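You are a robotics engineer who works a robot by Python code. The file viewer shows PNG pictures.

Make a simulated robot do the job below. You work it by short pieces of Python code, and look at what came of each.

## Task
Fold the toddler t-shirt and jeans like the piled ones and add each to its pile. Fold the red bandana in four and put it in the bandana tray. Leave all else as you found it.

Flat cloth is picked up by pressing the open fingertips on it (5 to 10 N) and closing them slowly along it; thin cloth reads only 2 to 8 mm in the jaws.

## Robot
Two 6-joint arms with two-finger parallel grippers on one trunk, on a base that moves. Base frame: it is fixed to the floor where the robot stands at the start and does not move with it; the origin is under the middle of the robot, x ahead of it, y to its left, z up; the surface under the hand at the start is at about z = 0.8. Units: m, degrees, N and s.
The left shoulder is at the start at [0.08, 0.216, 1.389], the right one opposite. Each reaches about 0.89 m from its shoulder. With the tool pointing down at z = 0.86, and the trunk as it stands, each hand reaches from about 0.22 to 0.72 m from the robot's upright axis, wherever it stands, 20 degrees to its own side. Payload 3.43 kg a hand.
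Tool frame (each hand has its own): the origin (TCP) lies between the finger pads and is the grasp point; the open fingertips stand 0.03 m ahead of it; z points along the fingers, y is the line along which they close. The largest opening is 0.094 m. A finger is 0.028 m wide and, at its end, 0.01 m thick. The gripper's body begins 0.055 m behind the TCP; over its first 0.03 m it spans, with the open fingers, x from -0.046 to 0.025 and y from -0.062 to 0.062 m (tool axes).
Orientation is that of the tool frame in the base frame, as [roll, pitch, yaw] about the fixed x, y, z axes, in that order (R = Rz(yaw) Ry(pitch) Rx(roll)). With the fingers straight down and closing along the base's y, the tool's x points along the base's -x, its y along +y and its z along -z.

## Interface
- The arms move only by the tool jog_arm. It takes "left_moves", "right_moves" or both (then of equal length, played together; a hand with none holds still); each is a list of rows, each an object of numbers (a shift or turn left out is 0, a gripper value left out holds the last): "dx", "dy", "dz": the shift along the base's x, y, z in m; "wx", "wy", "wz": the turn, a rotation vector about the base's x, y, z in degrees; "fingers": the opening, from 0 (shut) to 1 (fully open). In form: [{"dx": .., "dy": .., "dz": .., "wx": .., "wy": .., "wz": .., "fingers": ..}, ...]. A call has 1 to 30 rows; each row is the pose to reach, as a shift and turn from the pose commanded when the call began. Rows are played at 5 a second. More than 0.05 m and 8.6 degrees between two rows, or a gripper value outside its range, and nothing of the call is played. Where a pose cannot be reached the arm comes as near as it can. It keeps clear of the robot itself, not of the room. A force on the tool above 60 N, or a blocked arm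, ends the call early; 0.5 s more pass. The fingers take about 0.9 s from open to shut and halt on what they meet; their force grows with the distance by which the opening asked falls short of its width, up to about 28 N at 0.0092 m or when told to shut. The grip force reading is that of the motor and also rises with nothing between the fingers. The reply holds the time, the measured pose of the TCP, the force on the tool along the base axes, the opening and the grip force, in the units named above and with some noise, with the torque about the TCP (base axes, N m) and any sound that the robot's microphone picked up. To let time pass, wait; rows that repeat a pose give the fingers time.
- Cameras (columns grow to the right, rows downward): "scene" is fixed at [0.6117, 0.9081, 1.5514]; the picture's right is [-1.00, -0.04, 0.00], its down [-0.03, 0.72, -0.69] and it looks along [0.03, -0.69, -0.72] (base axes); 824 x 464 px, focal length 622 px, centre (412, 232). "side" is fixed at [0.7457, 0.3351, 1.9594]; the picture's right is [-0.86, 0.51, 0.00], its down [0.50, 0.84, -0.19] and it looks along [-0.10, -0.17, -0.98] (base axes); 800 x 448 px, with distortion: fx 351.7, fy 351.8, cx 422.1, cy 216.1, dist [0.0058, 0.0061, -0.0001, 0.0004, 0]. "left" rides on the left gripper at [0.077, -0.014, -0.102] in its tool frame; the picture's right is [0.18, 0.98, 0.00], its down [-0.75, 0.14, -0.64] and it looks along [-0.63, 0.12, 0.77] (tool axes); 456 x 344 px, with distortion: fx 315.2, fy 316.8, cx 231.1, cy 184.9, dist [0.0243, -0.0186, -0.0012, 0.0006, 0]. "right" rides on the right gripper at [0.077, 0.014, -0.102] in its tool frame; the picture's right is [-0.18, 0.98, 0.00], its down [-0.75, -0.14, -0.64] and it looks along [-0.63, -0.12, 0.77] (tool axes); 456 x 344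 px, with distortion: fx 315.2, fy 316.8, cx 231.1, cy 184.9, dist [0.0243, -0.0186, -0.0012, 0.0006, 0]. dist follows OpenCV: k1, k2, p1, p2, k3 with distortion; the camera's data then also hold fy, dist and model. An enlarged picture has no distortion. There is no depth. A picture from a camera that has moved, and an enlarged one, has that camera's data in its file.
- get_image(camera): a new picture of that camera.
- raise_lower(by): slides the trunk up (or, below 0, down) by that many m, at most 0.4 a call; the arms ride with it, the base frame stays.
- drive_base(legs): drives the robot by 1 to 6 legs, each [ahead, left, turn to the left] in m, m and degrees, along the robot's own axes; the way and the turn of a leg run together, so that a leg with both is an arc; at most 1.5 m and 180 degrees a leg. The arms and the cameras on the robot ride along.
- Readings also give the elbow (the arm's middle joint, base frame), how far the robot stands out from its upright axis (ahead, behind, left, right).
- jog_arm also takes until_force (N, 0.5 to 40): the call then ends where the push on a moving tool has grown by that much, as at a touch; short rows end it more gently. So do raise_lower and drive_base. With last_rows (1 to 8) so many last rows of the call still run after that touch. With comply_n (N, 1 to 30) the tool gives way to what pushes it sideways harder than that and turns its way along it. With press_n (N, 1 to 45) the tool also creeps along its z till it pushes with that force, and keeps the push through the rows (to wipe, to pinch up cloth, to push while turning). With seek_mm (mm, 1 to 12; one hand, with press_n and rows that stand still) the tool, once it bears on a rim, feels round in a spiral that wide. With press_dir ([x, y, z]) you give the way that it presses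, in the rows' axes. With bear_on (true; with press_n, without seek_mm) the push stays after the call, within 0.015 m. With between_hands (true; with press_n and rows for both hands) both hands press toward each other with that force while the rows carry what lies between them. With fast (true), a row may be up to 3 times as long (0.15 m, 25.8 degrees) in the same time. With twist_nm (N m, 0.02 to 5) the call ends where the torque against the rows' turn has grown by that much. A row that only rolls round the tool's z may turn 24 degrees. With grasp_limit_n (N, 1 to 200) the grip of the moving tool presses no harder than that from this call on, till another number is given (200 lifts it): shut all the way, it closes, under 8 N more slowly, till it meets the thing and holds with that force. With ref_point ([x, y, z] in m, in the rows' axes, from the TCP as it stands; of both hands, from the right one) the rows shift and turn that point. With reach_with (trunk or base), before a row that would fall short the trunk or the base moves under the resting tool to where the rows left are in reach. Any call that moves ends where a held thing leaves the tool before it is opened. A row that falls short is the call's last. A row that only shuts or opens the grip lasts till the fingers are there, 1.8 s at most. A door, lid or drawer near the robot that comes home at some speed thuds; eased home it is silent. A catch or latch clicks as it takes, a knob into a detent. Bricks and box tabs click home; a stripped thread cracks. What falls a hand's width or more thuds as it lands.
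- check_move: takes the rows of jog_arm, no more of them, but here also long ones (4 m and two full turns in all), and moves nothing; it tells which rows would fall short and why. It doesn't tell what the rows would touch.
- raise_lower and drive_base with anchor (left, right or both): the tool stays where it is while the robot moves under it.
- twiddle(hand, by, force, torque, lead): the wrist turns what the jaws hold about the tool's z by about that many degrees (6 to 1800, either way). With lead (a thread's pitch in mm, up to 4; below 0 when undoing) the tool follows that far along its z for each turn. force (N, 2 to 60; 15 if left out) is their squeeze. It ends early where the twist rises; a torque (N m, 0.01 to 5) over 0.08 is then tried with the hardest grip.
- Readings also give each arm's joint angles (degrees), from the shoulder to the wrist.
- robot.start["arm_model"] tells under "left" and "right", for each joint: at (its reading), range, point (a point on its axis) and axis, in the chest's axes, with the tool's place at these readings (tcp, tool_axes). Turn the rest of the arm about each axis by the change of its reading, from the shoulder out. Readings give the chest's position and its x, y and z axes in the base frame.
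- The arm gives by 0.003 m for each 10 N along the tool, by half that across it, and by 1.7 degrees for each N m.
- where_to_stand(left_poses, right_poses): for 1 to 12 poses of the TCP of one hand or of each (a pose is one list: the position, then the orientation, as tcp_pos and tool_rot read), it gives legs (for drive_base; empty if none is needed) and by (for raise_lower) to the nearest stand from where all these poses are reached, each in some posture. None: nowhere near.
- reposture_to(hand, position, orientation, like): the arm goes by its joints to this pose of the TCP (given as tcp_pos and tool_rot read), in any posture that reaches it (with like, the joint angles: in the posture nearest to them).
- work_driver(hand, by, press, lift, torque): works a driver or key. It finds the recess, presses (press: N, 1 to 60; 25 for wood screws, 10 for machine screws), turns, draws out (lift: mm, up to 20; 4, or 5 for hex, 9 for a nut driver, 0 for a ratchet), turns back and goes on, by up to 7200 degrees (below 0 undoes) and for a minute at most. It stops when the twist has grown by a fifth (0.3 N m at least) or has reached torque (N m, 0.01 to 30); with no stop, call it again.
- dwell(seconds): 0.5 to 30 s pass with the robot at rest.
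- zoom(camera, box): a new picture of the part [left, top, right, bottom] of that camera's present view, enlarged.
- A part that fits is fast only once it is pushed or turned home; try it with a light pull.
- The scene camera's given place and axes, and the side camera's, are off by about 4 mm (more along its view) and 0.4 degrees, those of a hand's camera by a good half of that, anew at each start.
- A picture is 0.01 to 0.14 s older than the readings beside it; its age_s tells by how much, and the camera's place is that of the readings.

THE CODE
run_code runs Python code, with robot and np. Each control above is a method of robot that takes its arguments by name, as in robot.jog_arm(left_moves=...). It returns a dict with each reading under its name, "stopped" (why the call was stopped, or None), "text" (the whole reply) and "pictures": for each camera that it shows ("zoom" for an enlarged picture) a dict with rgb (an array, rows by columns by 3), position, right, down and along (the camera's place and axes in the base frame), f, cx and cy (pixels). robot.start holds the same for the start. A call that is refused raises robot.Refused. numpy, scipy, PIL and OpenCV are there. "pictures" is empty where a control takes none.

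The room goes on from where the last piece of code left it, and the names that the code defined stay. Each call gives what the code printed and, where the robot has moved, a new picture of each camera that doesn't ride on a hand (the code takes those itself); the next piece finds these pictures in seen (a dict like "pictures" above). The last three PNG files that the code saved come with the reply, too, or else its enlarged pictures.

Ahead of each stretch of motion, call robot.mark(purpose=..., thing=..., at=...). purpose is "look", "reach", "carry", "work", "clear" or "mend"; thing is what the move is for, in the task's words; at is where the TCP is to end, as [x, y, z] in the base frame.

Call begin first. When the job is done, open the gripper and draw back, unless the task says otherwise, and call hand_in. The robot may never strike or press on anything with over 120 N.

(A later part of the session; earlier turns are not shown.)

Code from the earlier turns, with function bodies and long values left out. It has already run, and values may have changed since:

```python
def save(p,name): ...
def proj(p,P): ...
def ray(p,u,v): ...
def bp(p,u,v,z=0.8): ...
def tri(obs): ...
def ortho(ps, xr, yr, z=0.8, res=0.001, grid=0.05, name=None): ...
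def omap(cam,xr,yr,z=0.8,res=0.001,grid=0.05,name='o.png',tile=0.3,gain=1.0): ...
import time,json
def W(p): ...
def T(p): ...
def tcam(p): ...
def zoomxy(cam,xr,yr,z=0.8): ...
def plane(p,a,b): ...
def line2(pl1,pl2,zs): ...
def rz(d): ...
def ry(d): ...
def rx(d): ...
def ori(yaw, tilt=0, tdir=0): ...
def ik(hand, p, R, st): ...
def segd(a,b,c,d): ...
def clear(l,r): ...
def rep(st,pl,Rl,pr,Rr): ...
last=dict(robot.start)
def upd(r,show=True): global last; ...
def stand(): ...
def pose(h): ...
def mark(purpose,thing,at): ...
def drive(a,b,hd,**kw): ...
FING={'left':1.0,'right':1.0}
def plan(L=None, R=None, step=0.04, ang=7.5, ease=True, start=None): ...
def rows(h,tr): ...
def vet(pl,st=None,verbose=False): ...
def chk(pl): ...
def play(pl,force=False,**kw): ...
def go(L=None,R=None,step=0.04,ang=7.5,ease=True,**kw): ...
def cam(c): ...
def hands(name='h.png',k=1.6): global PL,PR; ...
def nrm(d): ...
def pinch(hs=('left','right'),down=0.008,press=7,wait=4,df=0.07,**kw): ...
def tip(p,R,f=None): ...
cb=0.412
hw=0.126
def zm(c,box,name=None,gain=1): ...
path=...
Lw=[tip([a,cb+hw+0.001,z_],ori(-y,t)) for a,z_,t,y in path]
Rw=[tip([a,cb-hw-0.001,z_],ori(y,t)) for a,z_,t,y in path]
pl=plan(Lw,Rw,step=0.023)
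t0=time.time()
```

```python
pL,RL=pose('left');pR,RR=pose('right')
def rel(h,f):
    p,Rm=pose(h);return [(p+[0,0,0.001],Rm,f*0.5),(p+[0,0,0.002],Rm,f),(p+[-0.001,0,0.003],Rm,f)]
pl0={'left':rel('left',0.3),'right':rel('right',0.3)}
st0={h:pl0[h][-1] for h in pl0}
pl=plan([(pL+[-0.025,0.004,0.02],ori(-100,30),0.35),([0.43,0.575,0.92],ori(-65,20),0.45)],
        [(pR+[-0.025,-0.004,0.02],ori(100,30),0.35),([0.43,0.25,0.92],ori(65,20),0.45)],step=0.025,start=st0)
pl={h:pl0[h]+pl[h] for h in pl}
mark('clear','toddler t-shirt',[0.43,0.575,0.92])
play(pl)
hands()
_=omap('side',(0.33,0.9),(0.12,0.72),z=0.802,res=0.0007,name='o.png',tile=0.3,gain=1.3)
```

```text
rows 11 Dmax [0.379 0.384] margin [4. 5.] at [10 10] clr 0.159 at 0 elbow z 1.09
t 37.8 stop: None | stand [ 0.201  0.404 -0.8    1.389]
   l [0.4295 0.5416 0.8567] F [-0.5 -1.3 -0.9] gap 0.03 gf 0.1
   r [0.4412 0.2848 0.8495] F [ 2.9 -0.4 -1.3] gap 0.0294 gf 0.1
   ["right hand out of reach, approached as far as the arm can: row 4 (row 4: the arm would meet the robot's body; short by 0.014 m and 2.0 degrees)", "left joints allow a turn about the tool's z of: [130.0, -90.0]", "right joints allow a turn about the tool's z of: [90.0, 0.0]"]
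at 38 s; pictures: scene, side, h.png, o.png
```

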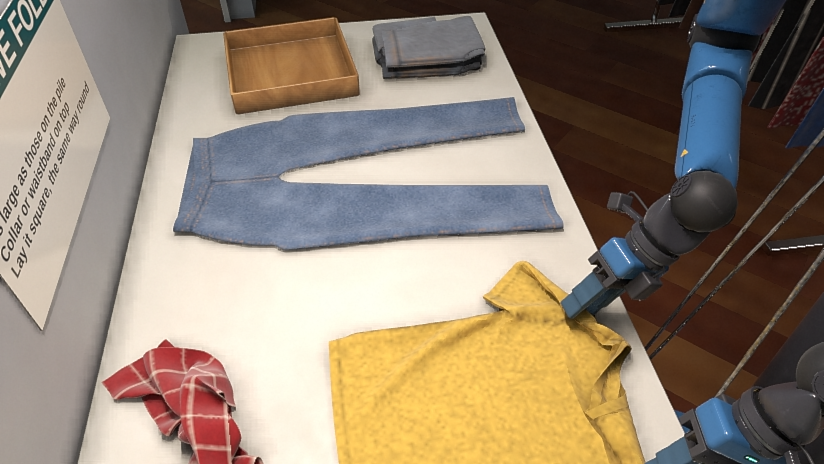

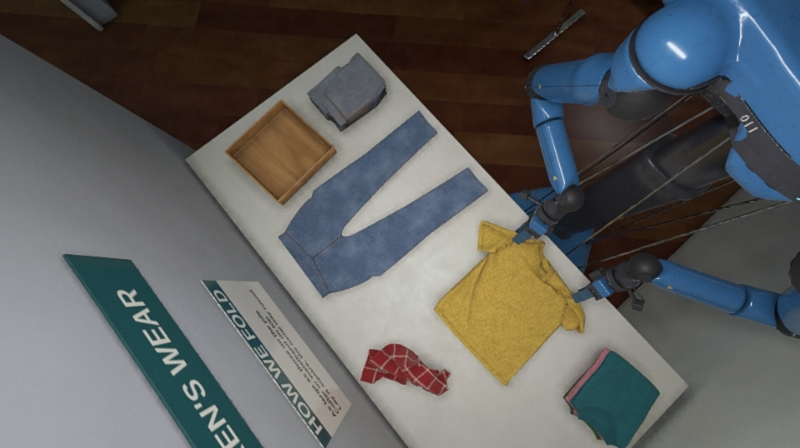

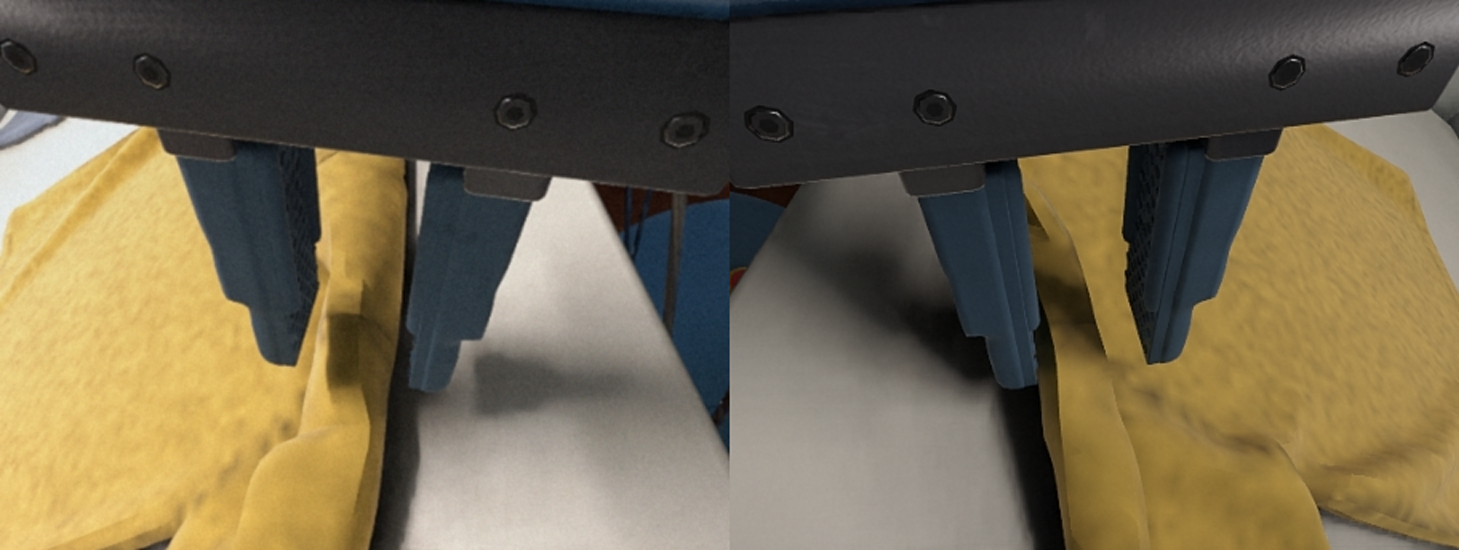

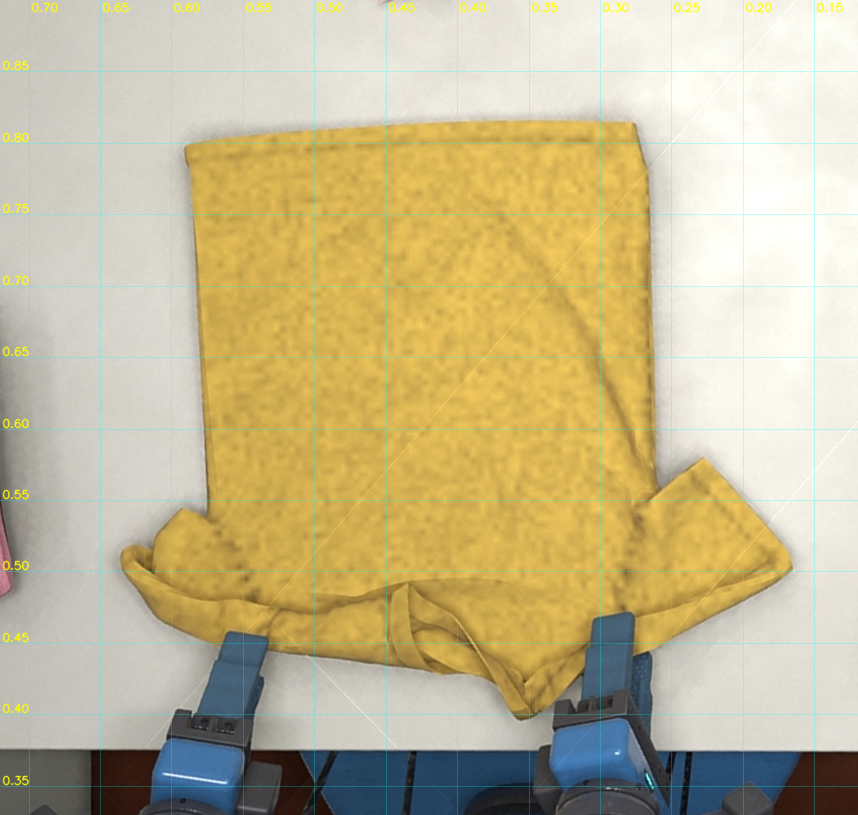

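```python
FING['left']=FING['right']=0.32
pa=zoomxy('side',(0.38,0.54),(0.32,0.56));pb=zm('scene',[540,310,670,464],'b.png')
ortho(pa,(0.37,0.55),(0.30,0.60),z=0.805,res=0.0003,grid=0.02,name='a.png')
z=robot.zoom(camera='scene',box=[320,290,520,400]);save(z['pictures']['zoom'],'c.png')
```

```text
at 38 s; pictures: b.png, a.png, c.png
```

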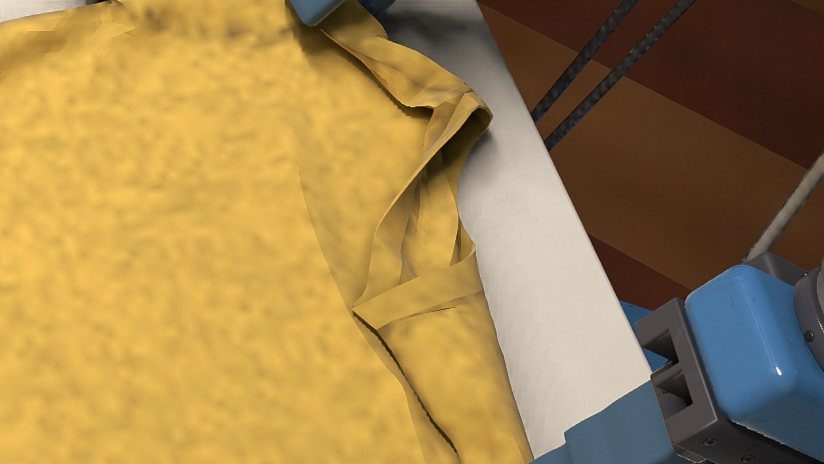

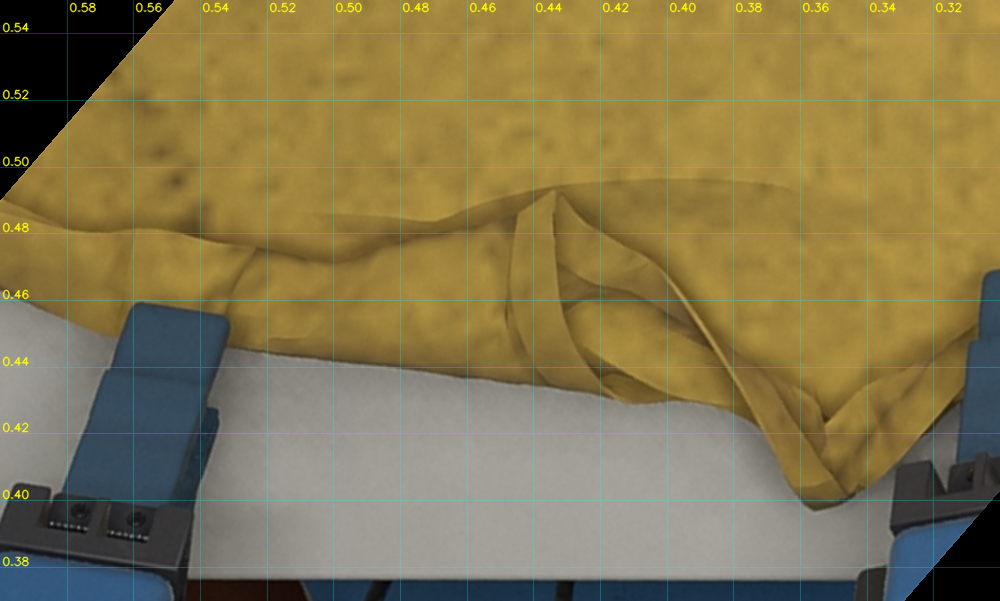

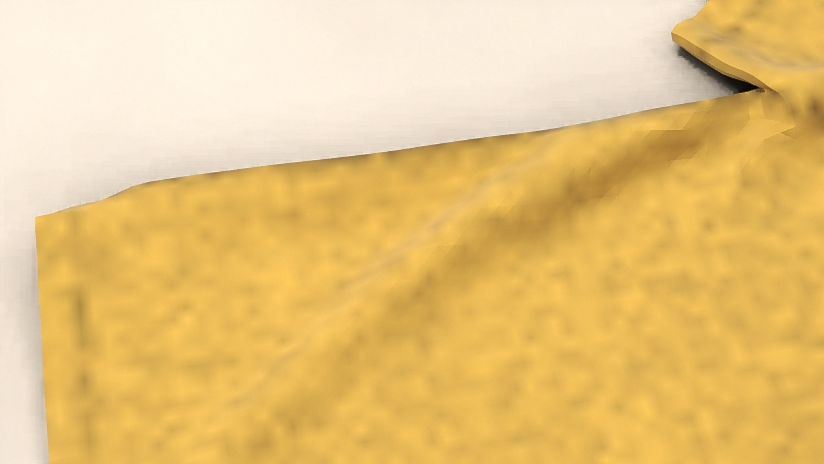

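```python
def chkw(L=None,R=None):
    # long waypoint rows, no motion
    mv={}
    for h,w in (('left',L),('right',R)):
        if w: mv[h+'_moves']=rows(h,[(np.asarray(q[0],float),q[1],FING[h]) for q in w])
    r=robot.check_move(**mv);print('check:',r['text'][:700]);return r
Rr=[([0.46,0.26,0.90],ori(80,15)),([0.52,0.2,0.9],ori(30,5))]
for mid,y in ((-140,-178),(-50,0)):
    for e in (0.41,0.39):
        print(y,e)
        chkw([([0.46,0.52,0.90],ori(mid,15)),([0.465,0.462,0.84],ori(y)),([0.435,0.47,0.87],ori(y)),([e,0.485,0.84],ori(y))],Rr+[Rr[-1]]*2)
```

```text
-178 0.41
check: every row is in reach
-178 0.39
check: every row is in reach
0 0.41
check: every row is in reach
0 0.39
check: left hand would fall short: row 4 (row 4: the arm would meet the robot's body; short by 0.014 m and 0.0 degrees; no clear posture reaches the last pose from here; it does with the base -0.071 m ahead and 0.071 to the left; it does with the tool turned by [-12.0, 9.0, 0.0] degrees about the base axes; with reach_with the robot looks for a place from which the rows are in reach)
at 38 s; pictures: scene, side
```

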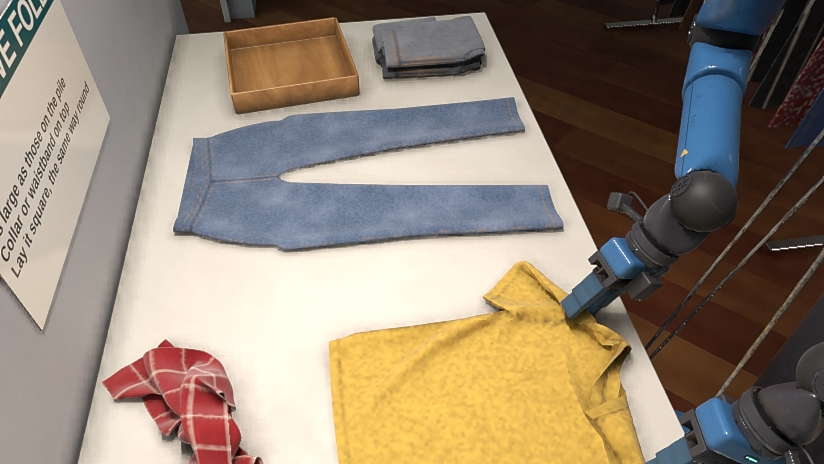

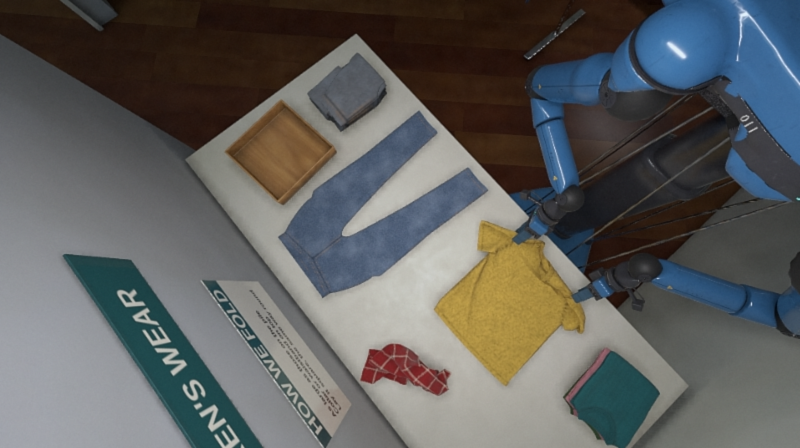

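```python
def play(pl,force=False,**kw):
    vet(pl)
    N=len(next(iter(pl.values())));nc=int(np.ceil(N/30));cuts=np.linspace(0,N,nc+1).round().astype(int)
    for i in range(nc):
        mv={h+'_moves':rows(h,t[cuts[i]:cuts[i+1]]) for h,t in pl.items()}
        c=robot.check_move(**mv)['text']
        if 'every row is in reach' not in c:
            print(c)
            if not force: raise RuntimeError('short')
        r=upd(robot.jog_arm(**mv,**kw),show=(i==nc-1))
        for h,t in pl.items(): FING[h]=float(t[cuts[i+1]-1][2])
        if r['stopped'] or 'out of reach' in r['text']:
            if i<nc-1: upd(r)
            break
    return r
def upd(r,show=True):
    global last
    if 'left_tcp_pos' in r: last=r
    if show:
        print('t %.1f'%r['time_s'],'stop:',r['stopped'],'| stand',np.round(stand(),3))
        for h in ('left','right'):
            print('  ',h[0],T(r[h+'_tcp_pos']).round(4),'F',T(r[h+'_contact_force']).round(1),'gap',r[h+'_finger_gap'],'gf',r[h+'_grasp_force'])
        extra=[l for l in r['text'].split('\n') if not l.startswith(('time_s','left_','right_','trunk travel','robot x','stands out','chest ')) and 'joints allow' not in l]
        if extra: print('  ',extra)
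    return r
pl=plan([([0.435,0.535,0.885],ori(-85,22),0.34),([0.458,0.485,0.88],ori(-35,5),0.36),([0.464,0.464,0.86],ori(-8),0.36),([0.464,0.464,0.852],None,0.36)],
        [([0.444,0.283,0.875],ori(98,22),0.36),([0.47,0.25,0.895],ori(65,8),0.4),([0.495,0.22,0.89],ori(45,0),0.45),([0.50,0.215,0.885],ori(42),0.45)],step=0.03)
mark('mend','toddler t-shirt',[0.464,0.464,0.84])
play(pl)
hands()
```

```text
rows 15 Dmax [0.408 0.375] margin [12.  8.] at [12 13] clr 0.114 at 12 elbow z 1.03
t 41.6 stop: None | stand [ 0.201  0.404 -0.8    1.389]
   l [0.464  0.4636 0.8519] F [-0.1 -0.1  0.7] gap 0.0329 gf 0.1
   r [0.4995 0.215  0.885 ] F [ 1.7  0.3 -0.4] gap 0.0424 gf 0.1
at 42 s; pictures: scene, side, h.png
```

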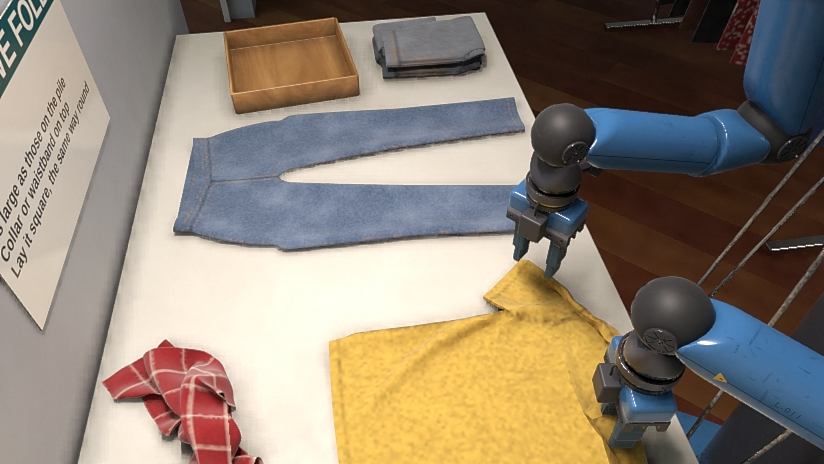

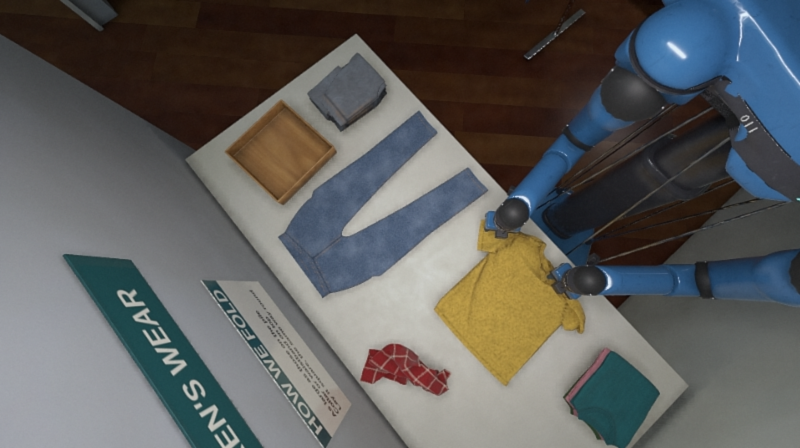

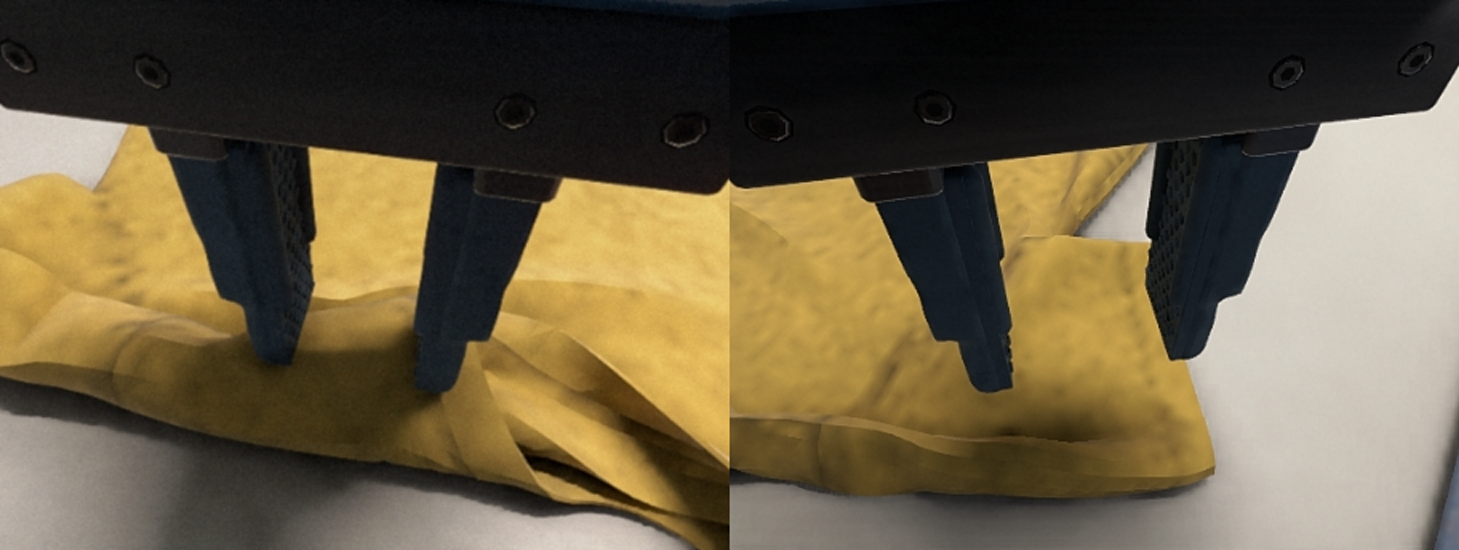

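```python
mark('mend','toddler t-shirt',[0.464,0.464,0.838])
t0=time.time();pinch(('left',),down=0.012,press=5,wait=2,df=0.13);print(time.time()-t0)
hands()
```

```text
t 53.8 stop: None | stand [ 0.201  0.404 -0.8    1.389]
   l [0.4637 0.4633 0.8365] F [0.7 0.7 5.1] gap 0.0036 gf 10.5
   r [0.4995 0.215  0.8852] F [ 2.   0.2 -0.8] gap 0.0424 gf 0.2
137.54197764396667
at 54 s; pictures: scene, side, h.png
```

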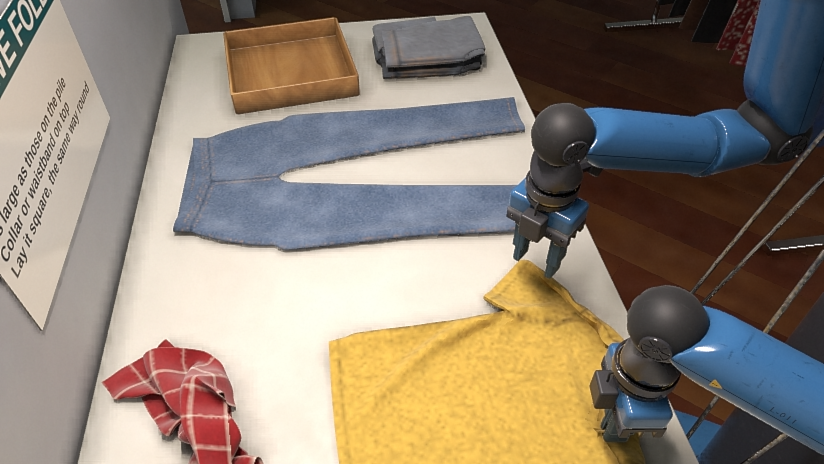

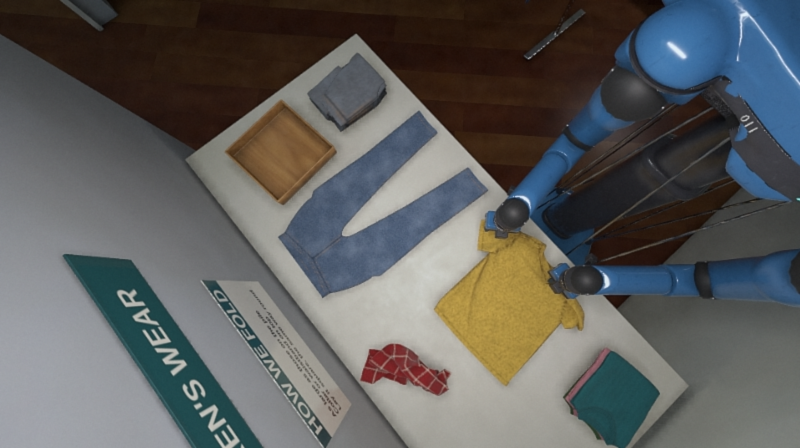

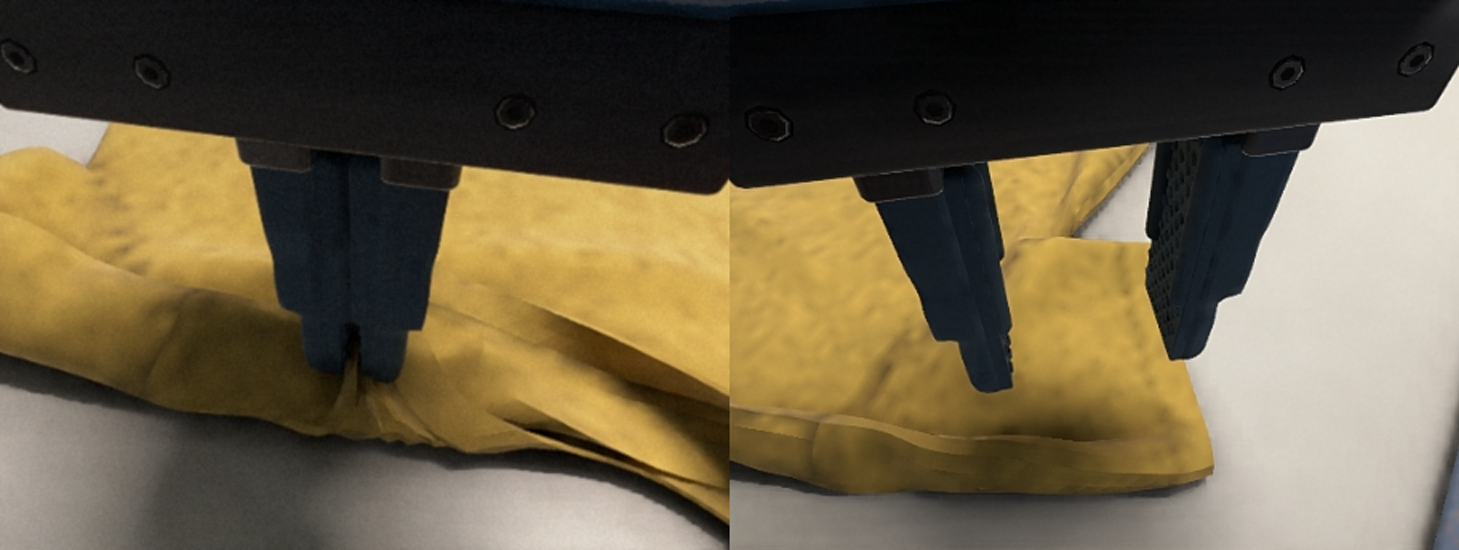

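```python
pl=plan([([0.458,0.467,0.862],ori(-10)),([0.432,0.477,0.872],ori(-16)),([0.41,0.487,0.856],ori(-24)),([0.40,0.492,0.843],ori(-28))],step=0.015)
mark('mend','toddler t-shirt',[0.40,0.492,0.843])
play(pl)
hands()
_=omap('side',(0.33,0.9),(0.12,0.72),z=0.802,res=0.0007,name='o.png',tile=0.3,gain=1.3)
```

```text
rows 8 Dmax [0.413 0.373] margin [12.  9.] at [3 0] clr 0.125 at 0 elbow z 1.03
t 55.9 stop: None | stand [ 0.202  0.404 -0.8    1.389]
   l [0.3997 0.4923 0.8422] F [ 0.3 -0.8  1.2] gap 0.0036 gf 9.7
   r [0.4997 0.2149 0.8852] F [ 1.8  0.1 -0.6] gap 0.0424 gf 0.0
at 56 s; pictures: scene, side, h.png, o.png
```

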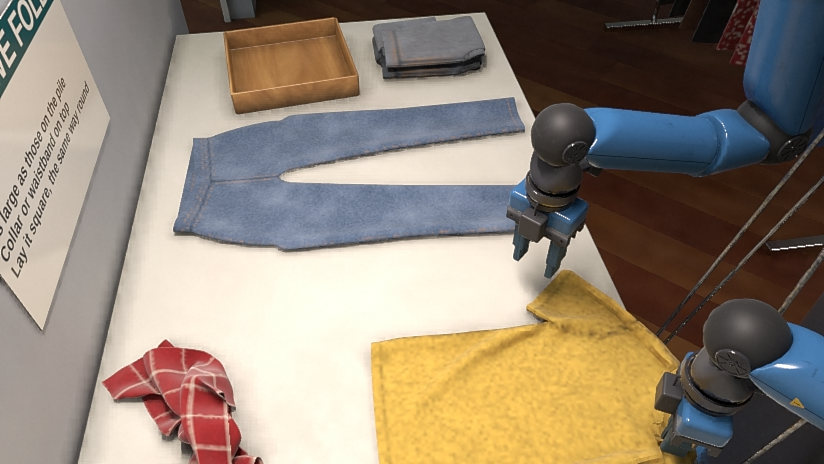

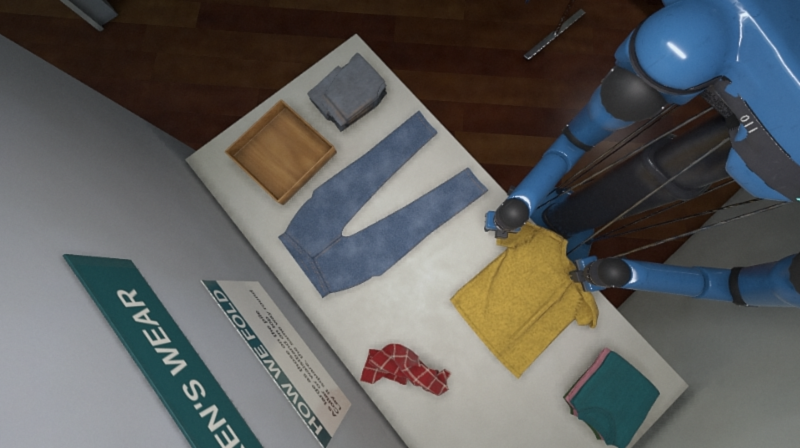

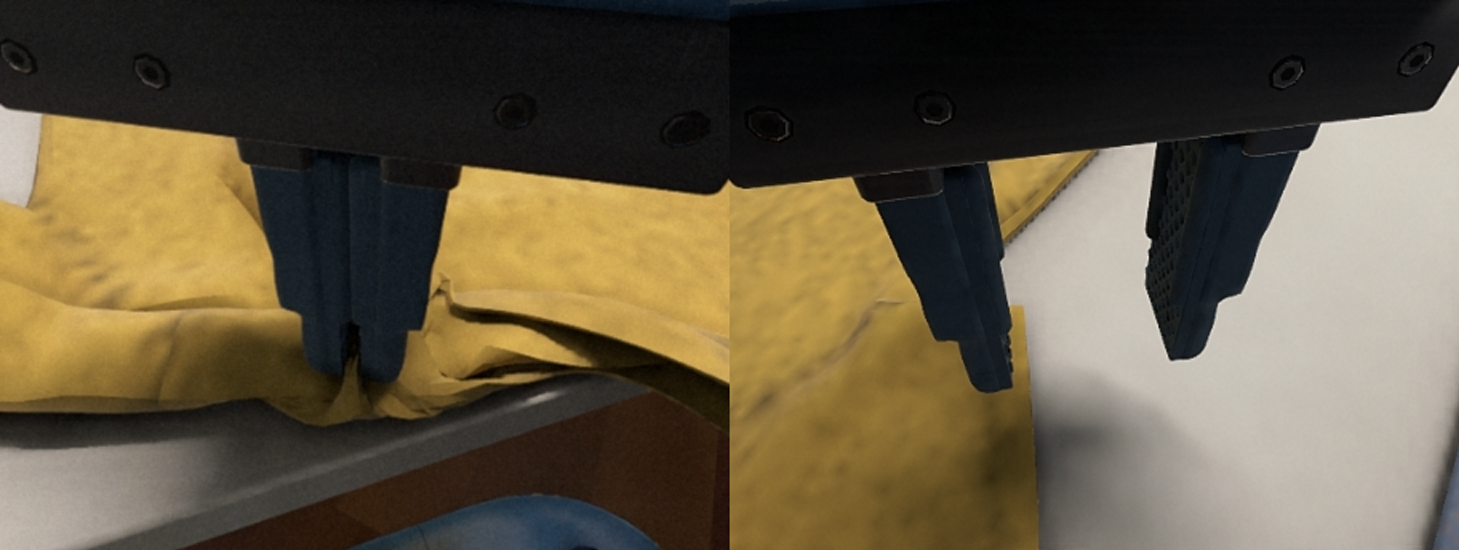

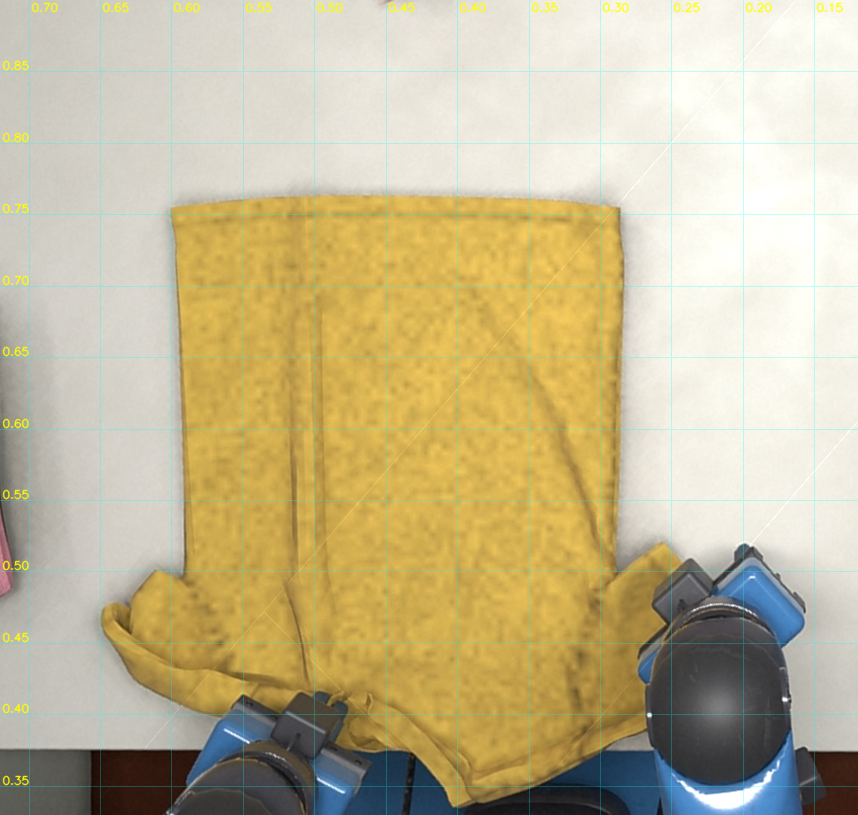

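```python
p,Rm=pose('left')
pl={'left':[(p+[0,0,0.002],Rm,0.15),(p+[0,0,0.004],Rm,0.3),(p+[0,0,0.008],Rm,0.36),(p+[0.002,0,0.022],Rm,0.36),(p+[0.008,0.002,0.04],Rm,0.36),(p+[0.015,0.004,0.05],Rm,0.36)]}
mark('mend','toddler t-shirt',p+[0.015,0.004,0.05])
play(pl)
hands()
za=zm('scene',[560,300,760,464],'a.png')
_=omap('side',(0.3,0.8),(0.15,0.72),z=0.802,res=0.0007,name='o.png',tile=0.3,gain=1.3)
```

```text
rows 6 Dmax [0.38  0.373] margin [10.  9.] at [5 0] clr 0.170 at 5 elbow z 1.04
t 57.6 stop: None | stand [ 0.202  0.404 -0.8    1.389]
   l [0.4147 0.4969 0.8921] F [ 0.1 -0.1  1.2] gap 0.0336 gf 0.0
   r [0.4997 0.2149 0.8851] F [ 1.9  0.2 -0.7] gap 0.0424 gf 0.0
at 58 s; pictures: scene, side, h.png, a.png, o.png
```

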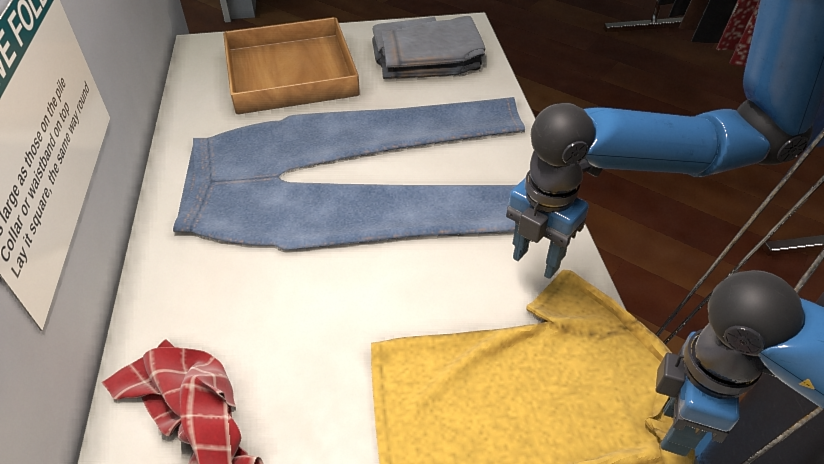

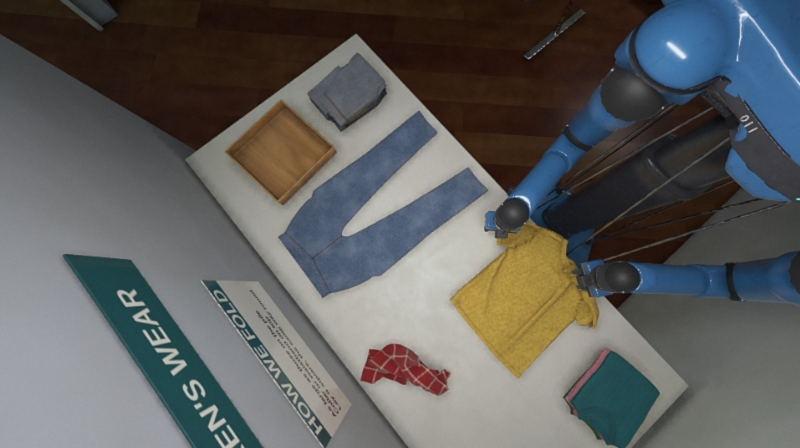

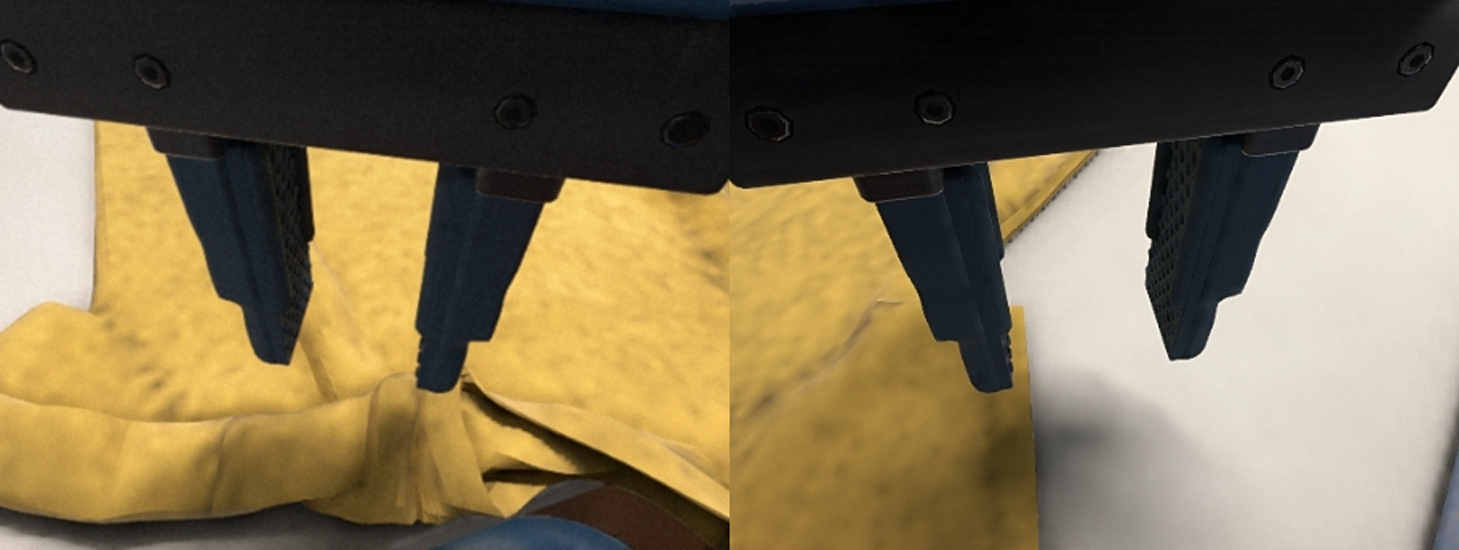

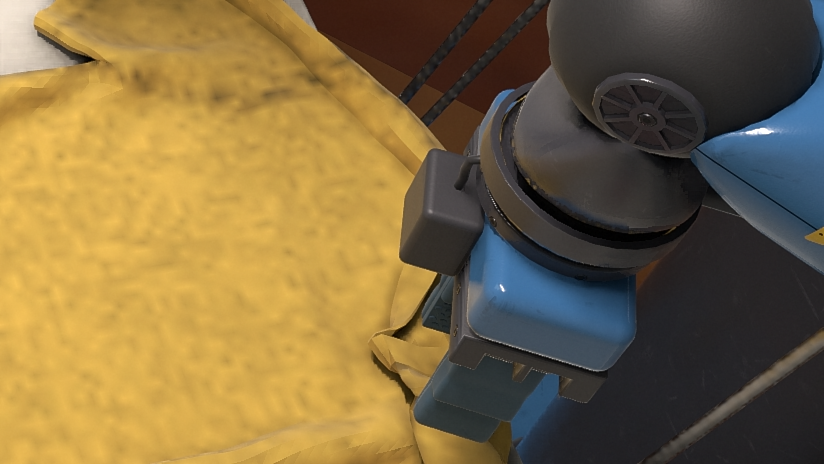

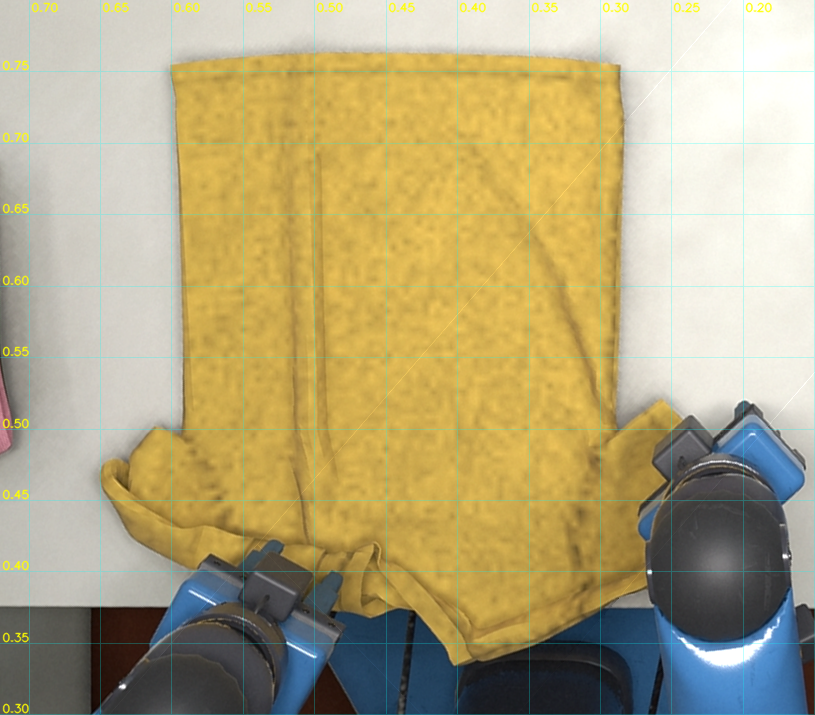

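```python
pa=zoomxy('side',(0.33,0.45),(0.37,0.52));save(np.clip(pa['rgb']*1.4,0,255).astype(np.uint8),'a.png')
pb=zm('left',[40,0,260,150],'b.png')
pc=zm('scene',[620,380,700,450],'c.png')
```

```text
at 58 s; pictures: a.png, b.png, c.png
```

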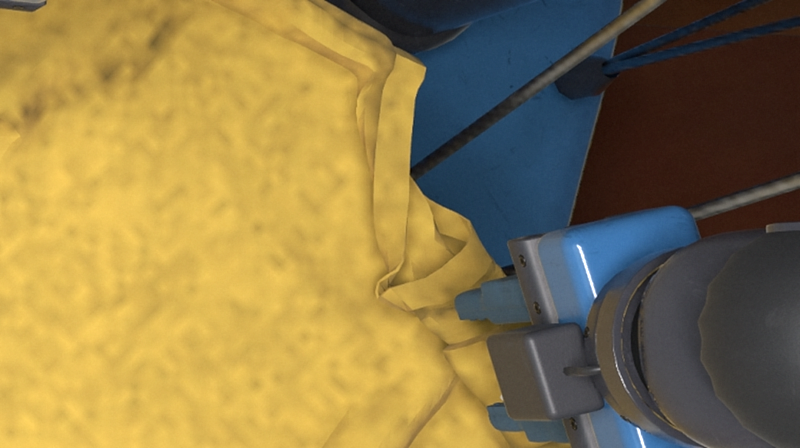

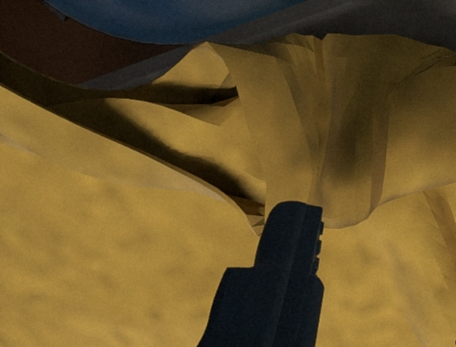

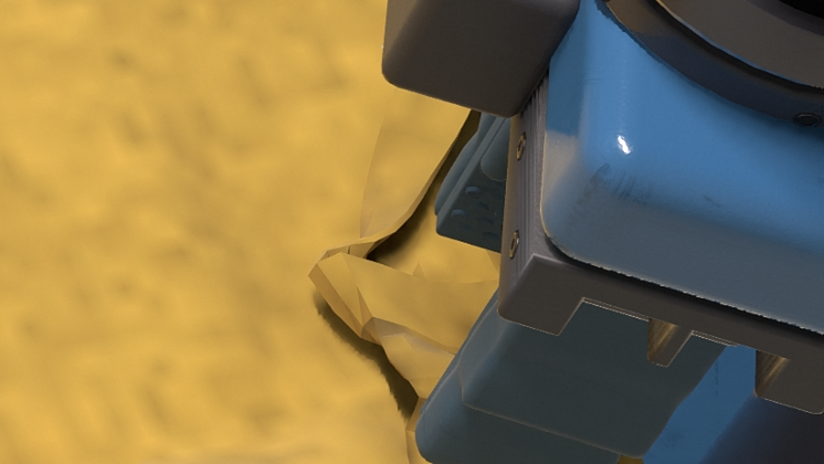

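```python
print('neck pt',tri([(pa,376,292),(pc,311,273)]),tri([(pa,376,292),(pb,257,232)]))
print('band base',tri([(pa,470,222),(pb,207,42)]))
print('band meet',tri([(pa,399,270),(pb,222,192)]))
print('ridge end',tri([(pa,443,349),(pb,370,215)]))
for uv in [(408,220),(412,150),(424,68),(375,220),(375,160)]: print(uv,[bp(pa,*uv,z_).round(3) for z_ in (0.805,0.82)])
for uv in [(180,172),(110,138),(45,110),(0,88)]: print(uv,[bp(pb,*uv,z_).round(3) for z_ in (0.805,0.815,0.825)])
```

```text
neck pt (array([0.41967538, 0.45539362, 0.80814741]), [np.float64(0.0021881711126334477), np.float64(0.0021881711126333562)]) (array([0.42108476, 0.45229869, 0.81056134]), [np.float64(0.0025360259324942102), np.float64(0.002536025932494211)])
band base (array([0.368397  , 0.46017915, 0.80540419]), [np.float64(0.0012454275204357218), np.float64(0.0012454275204356322)])
band meet (array([0.40652053, 0.45039172, 0.81327918]), [np.float64(0.004403484357755389), np.float64(0.004403484357755547)])
ridge end (array([0.42093441, 0.48730417, 0.81885383]), [np.float64(0.00029739256164957353), np.float64(0.0002973925616496358)])
(408, 220) [array([0.389, 0.443, 0.805]), array([0.394, 0.44 , 0.82 ])]
(412, 150) [array([0.366, 0.423, 0.805]), array([0.371, 0.42 , 0.82 ])]
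(424, 68) [array([0.336, 0.401, 0.805]), array([0.342, 0.399, 0.82 ])]
(375, 220) [array([0.399, 0.434, 0.805]), array([0.404, 0.431, 0.82 ])]
(375, 160) [array([0.381, 0.416, 0.805]), array([0.386, 0.413, 0.82 ])]
(180, 172) [array([0.397, 0.435, 0.805]), array([0.394, 0.439, 0.815]), array([0.391, 0.444, 0.825])]
(110, 138) [array([0.382, 0.42 , 0.805]), array([0.38 , 0.426, 0.815]), array([0.378, 0.431, 0.825])]
(45, 110) [array([0.37 , 0.407, 0.805]), array([0.368, 0.413, 0.815]), array([0.367, 0.419, 0.825])]
(0, 88) [array([0.361, 0.399, 0.805]), array([0.36 , 0.405, 0.815]), array([0.359, 0.412, 0.825])]
at 58 s; pictures: none, as the robot has not moved
```

```python
mark('mend','toddler t-shirt',[0.413,0.484,0.85])
drive(0.135,0.44,0,anchor='left')
go([([0.412,0.484,0.87],ori(-8),0.5),([0.412,0.483,0.853],ori(-4),0.5)],step=0.02)
hands()
```

```text
t 60.0 stop: None | stand [0.135 0.44  0.4   1.389]
   l [0.4151 0.4968 0.8918] F [-1.1 -0.6  0.4] gap 0.0336 gf 0.2
   r [0.4354 0.2554 0.8849] F [ 2.2  0.2 -0.5] gap 0.0424 gf 0.0
rows 5 Dmax [0.423 0.372] margin [6. 9.] at [0 0] clr 0.101 at 3 elbow z 1.03
t 61.3 stop: None | stand [0.134 0.44  0.4   1.389]
   l [0.4116 0.4834 0.853 ] F [ 0.6  0.9 -1. ] gap 0.047 gf 0.0
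   r [0.4347 0.2556 0.8851] F [ 2.1  0.  -0.7] gap 0.0424 gf 0.1
at 61 s; pictures: scene, side, h.png
```

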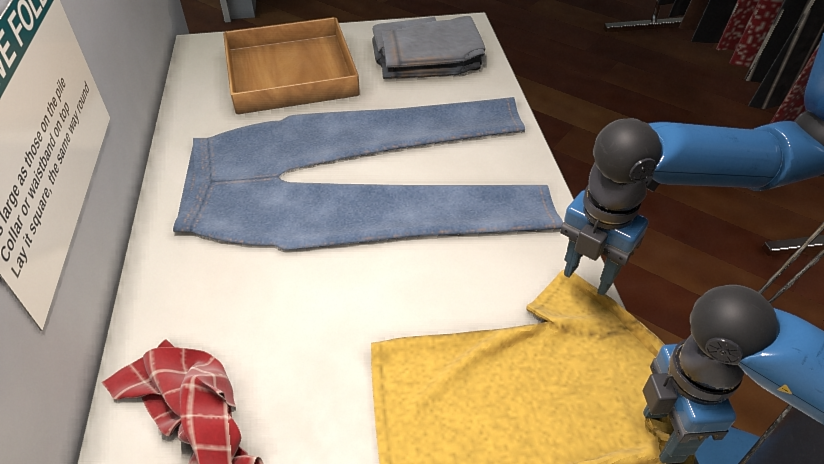

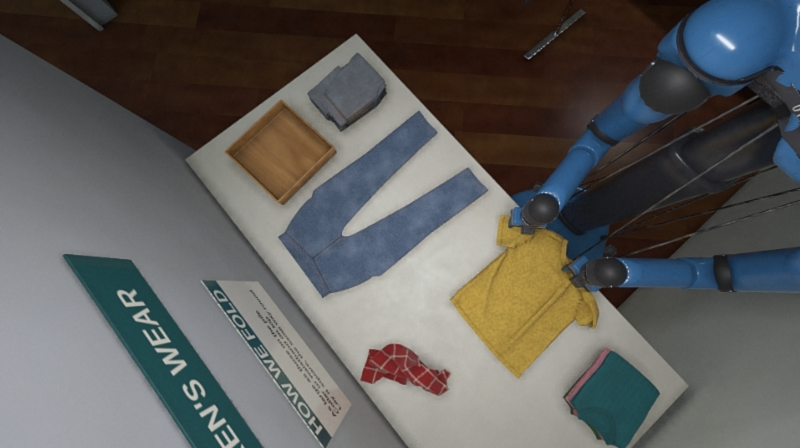

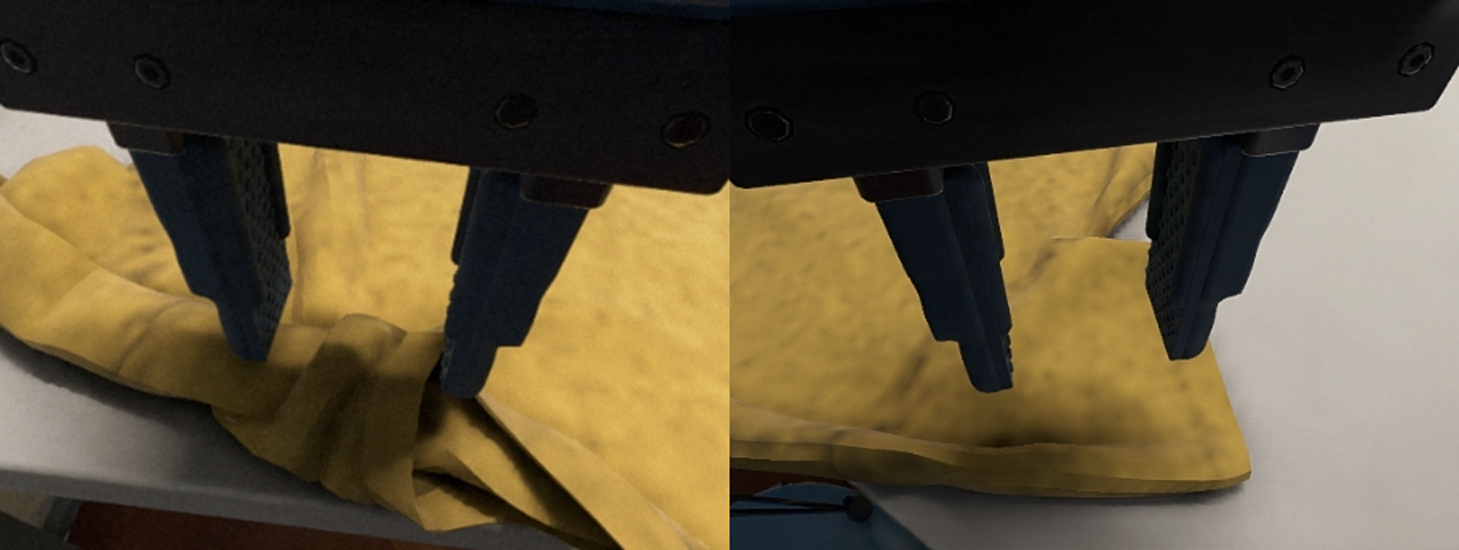

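```python
p,Rm=pose('left');q=np.array([0.415,0.480,0.8385])
pl={'left':[((p+q)/2,Rm,0.5),(q,Rm,0.5),(q,Rm,0.25),(q,Rm,0.0),(q+[0,0,0.001],Rm,0),(q+[-0.002,0,0.01],Rm,0),(q+[-0.006,0,0.022],Rm,0),(q+[-0.012,0,0.032],Rm,0)]}
mark('mend','toddler t-shirt',q)
play(pl)
hands()
za=zm('scene',[560,300,760,464],'a.png')
```

```text
rows 8 Dmax [0.438 0.372] margin [10.  9.] at [7 0] clr 0.096 at 7 elbow z 1.03
t 69.3 stop: None | stand [0.134 0.44  0.4   1.389]
   l [0.4022 0.4797 0.8711] F [-0.5  0.1 -1.1] gap 0.0049 gf 17.5
   r [0.4346 0.2557 0.8852] F [ 2.2 -0.2 -0.6] gap 0.0424 gf 0.1
at 69 s; pictures: scene, side, h.png, a.png
```

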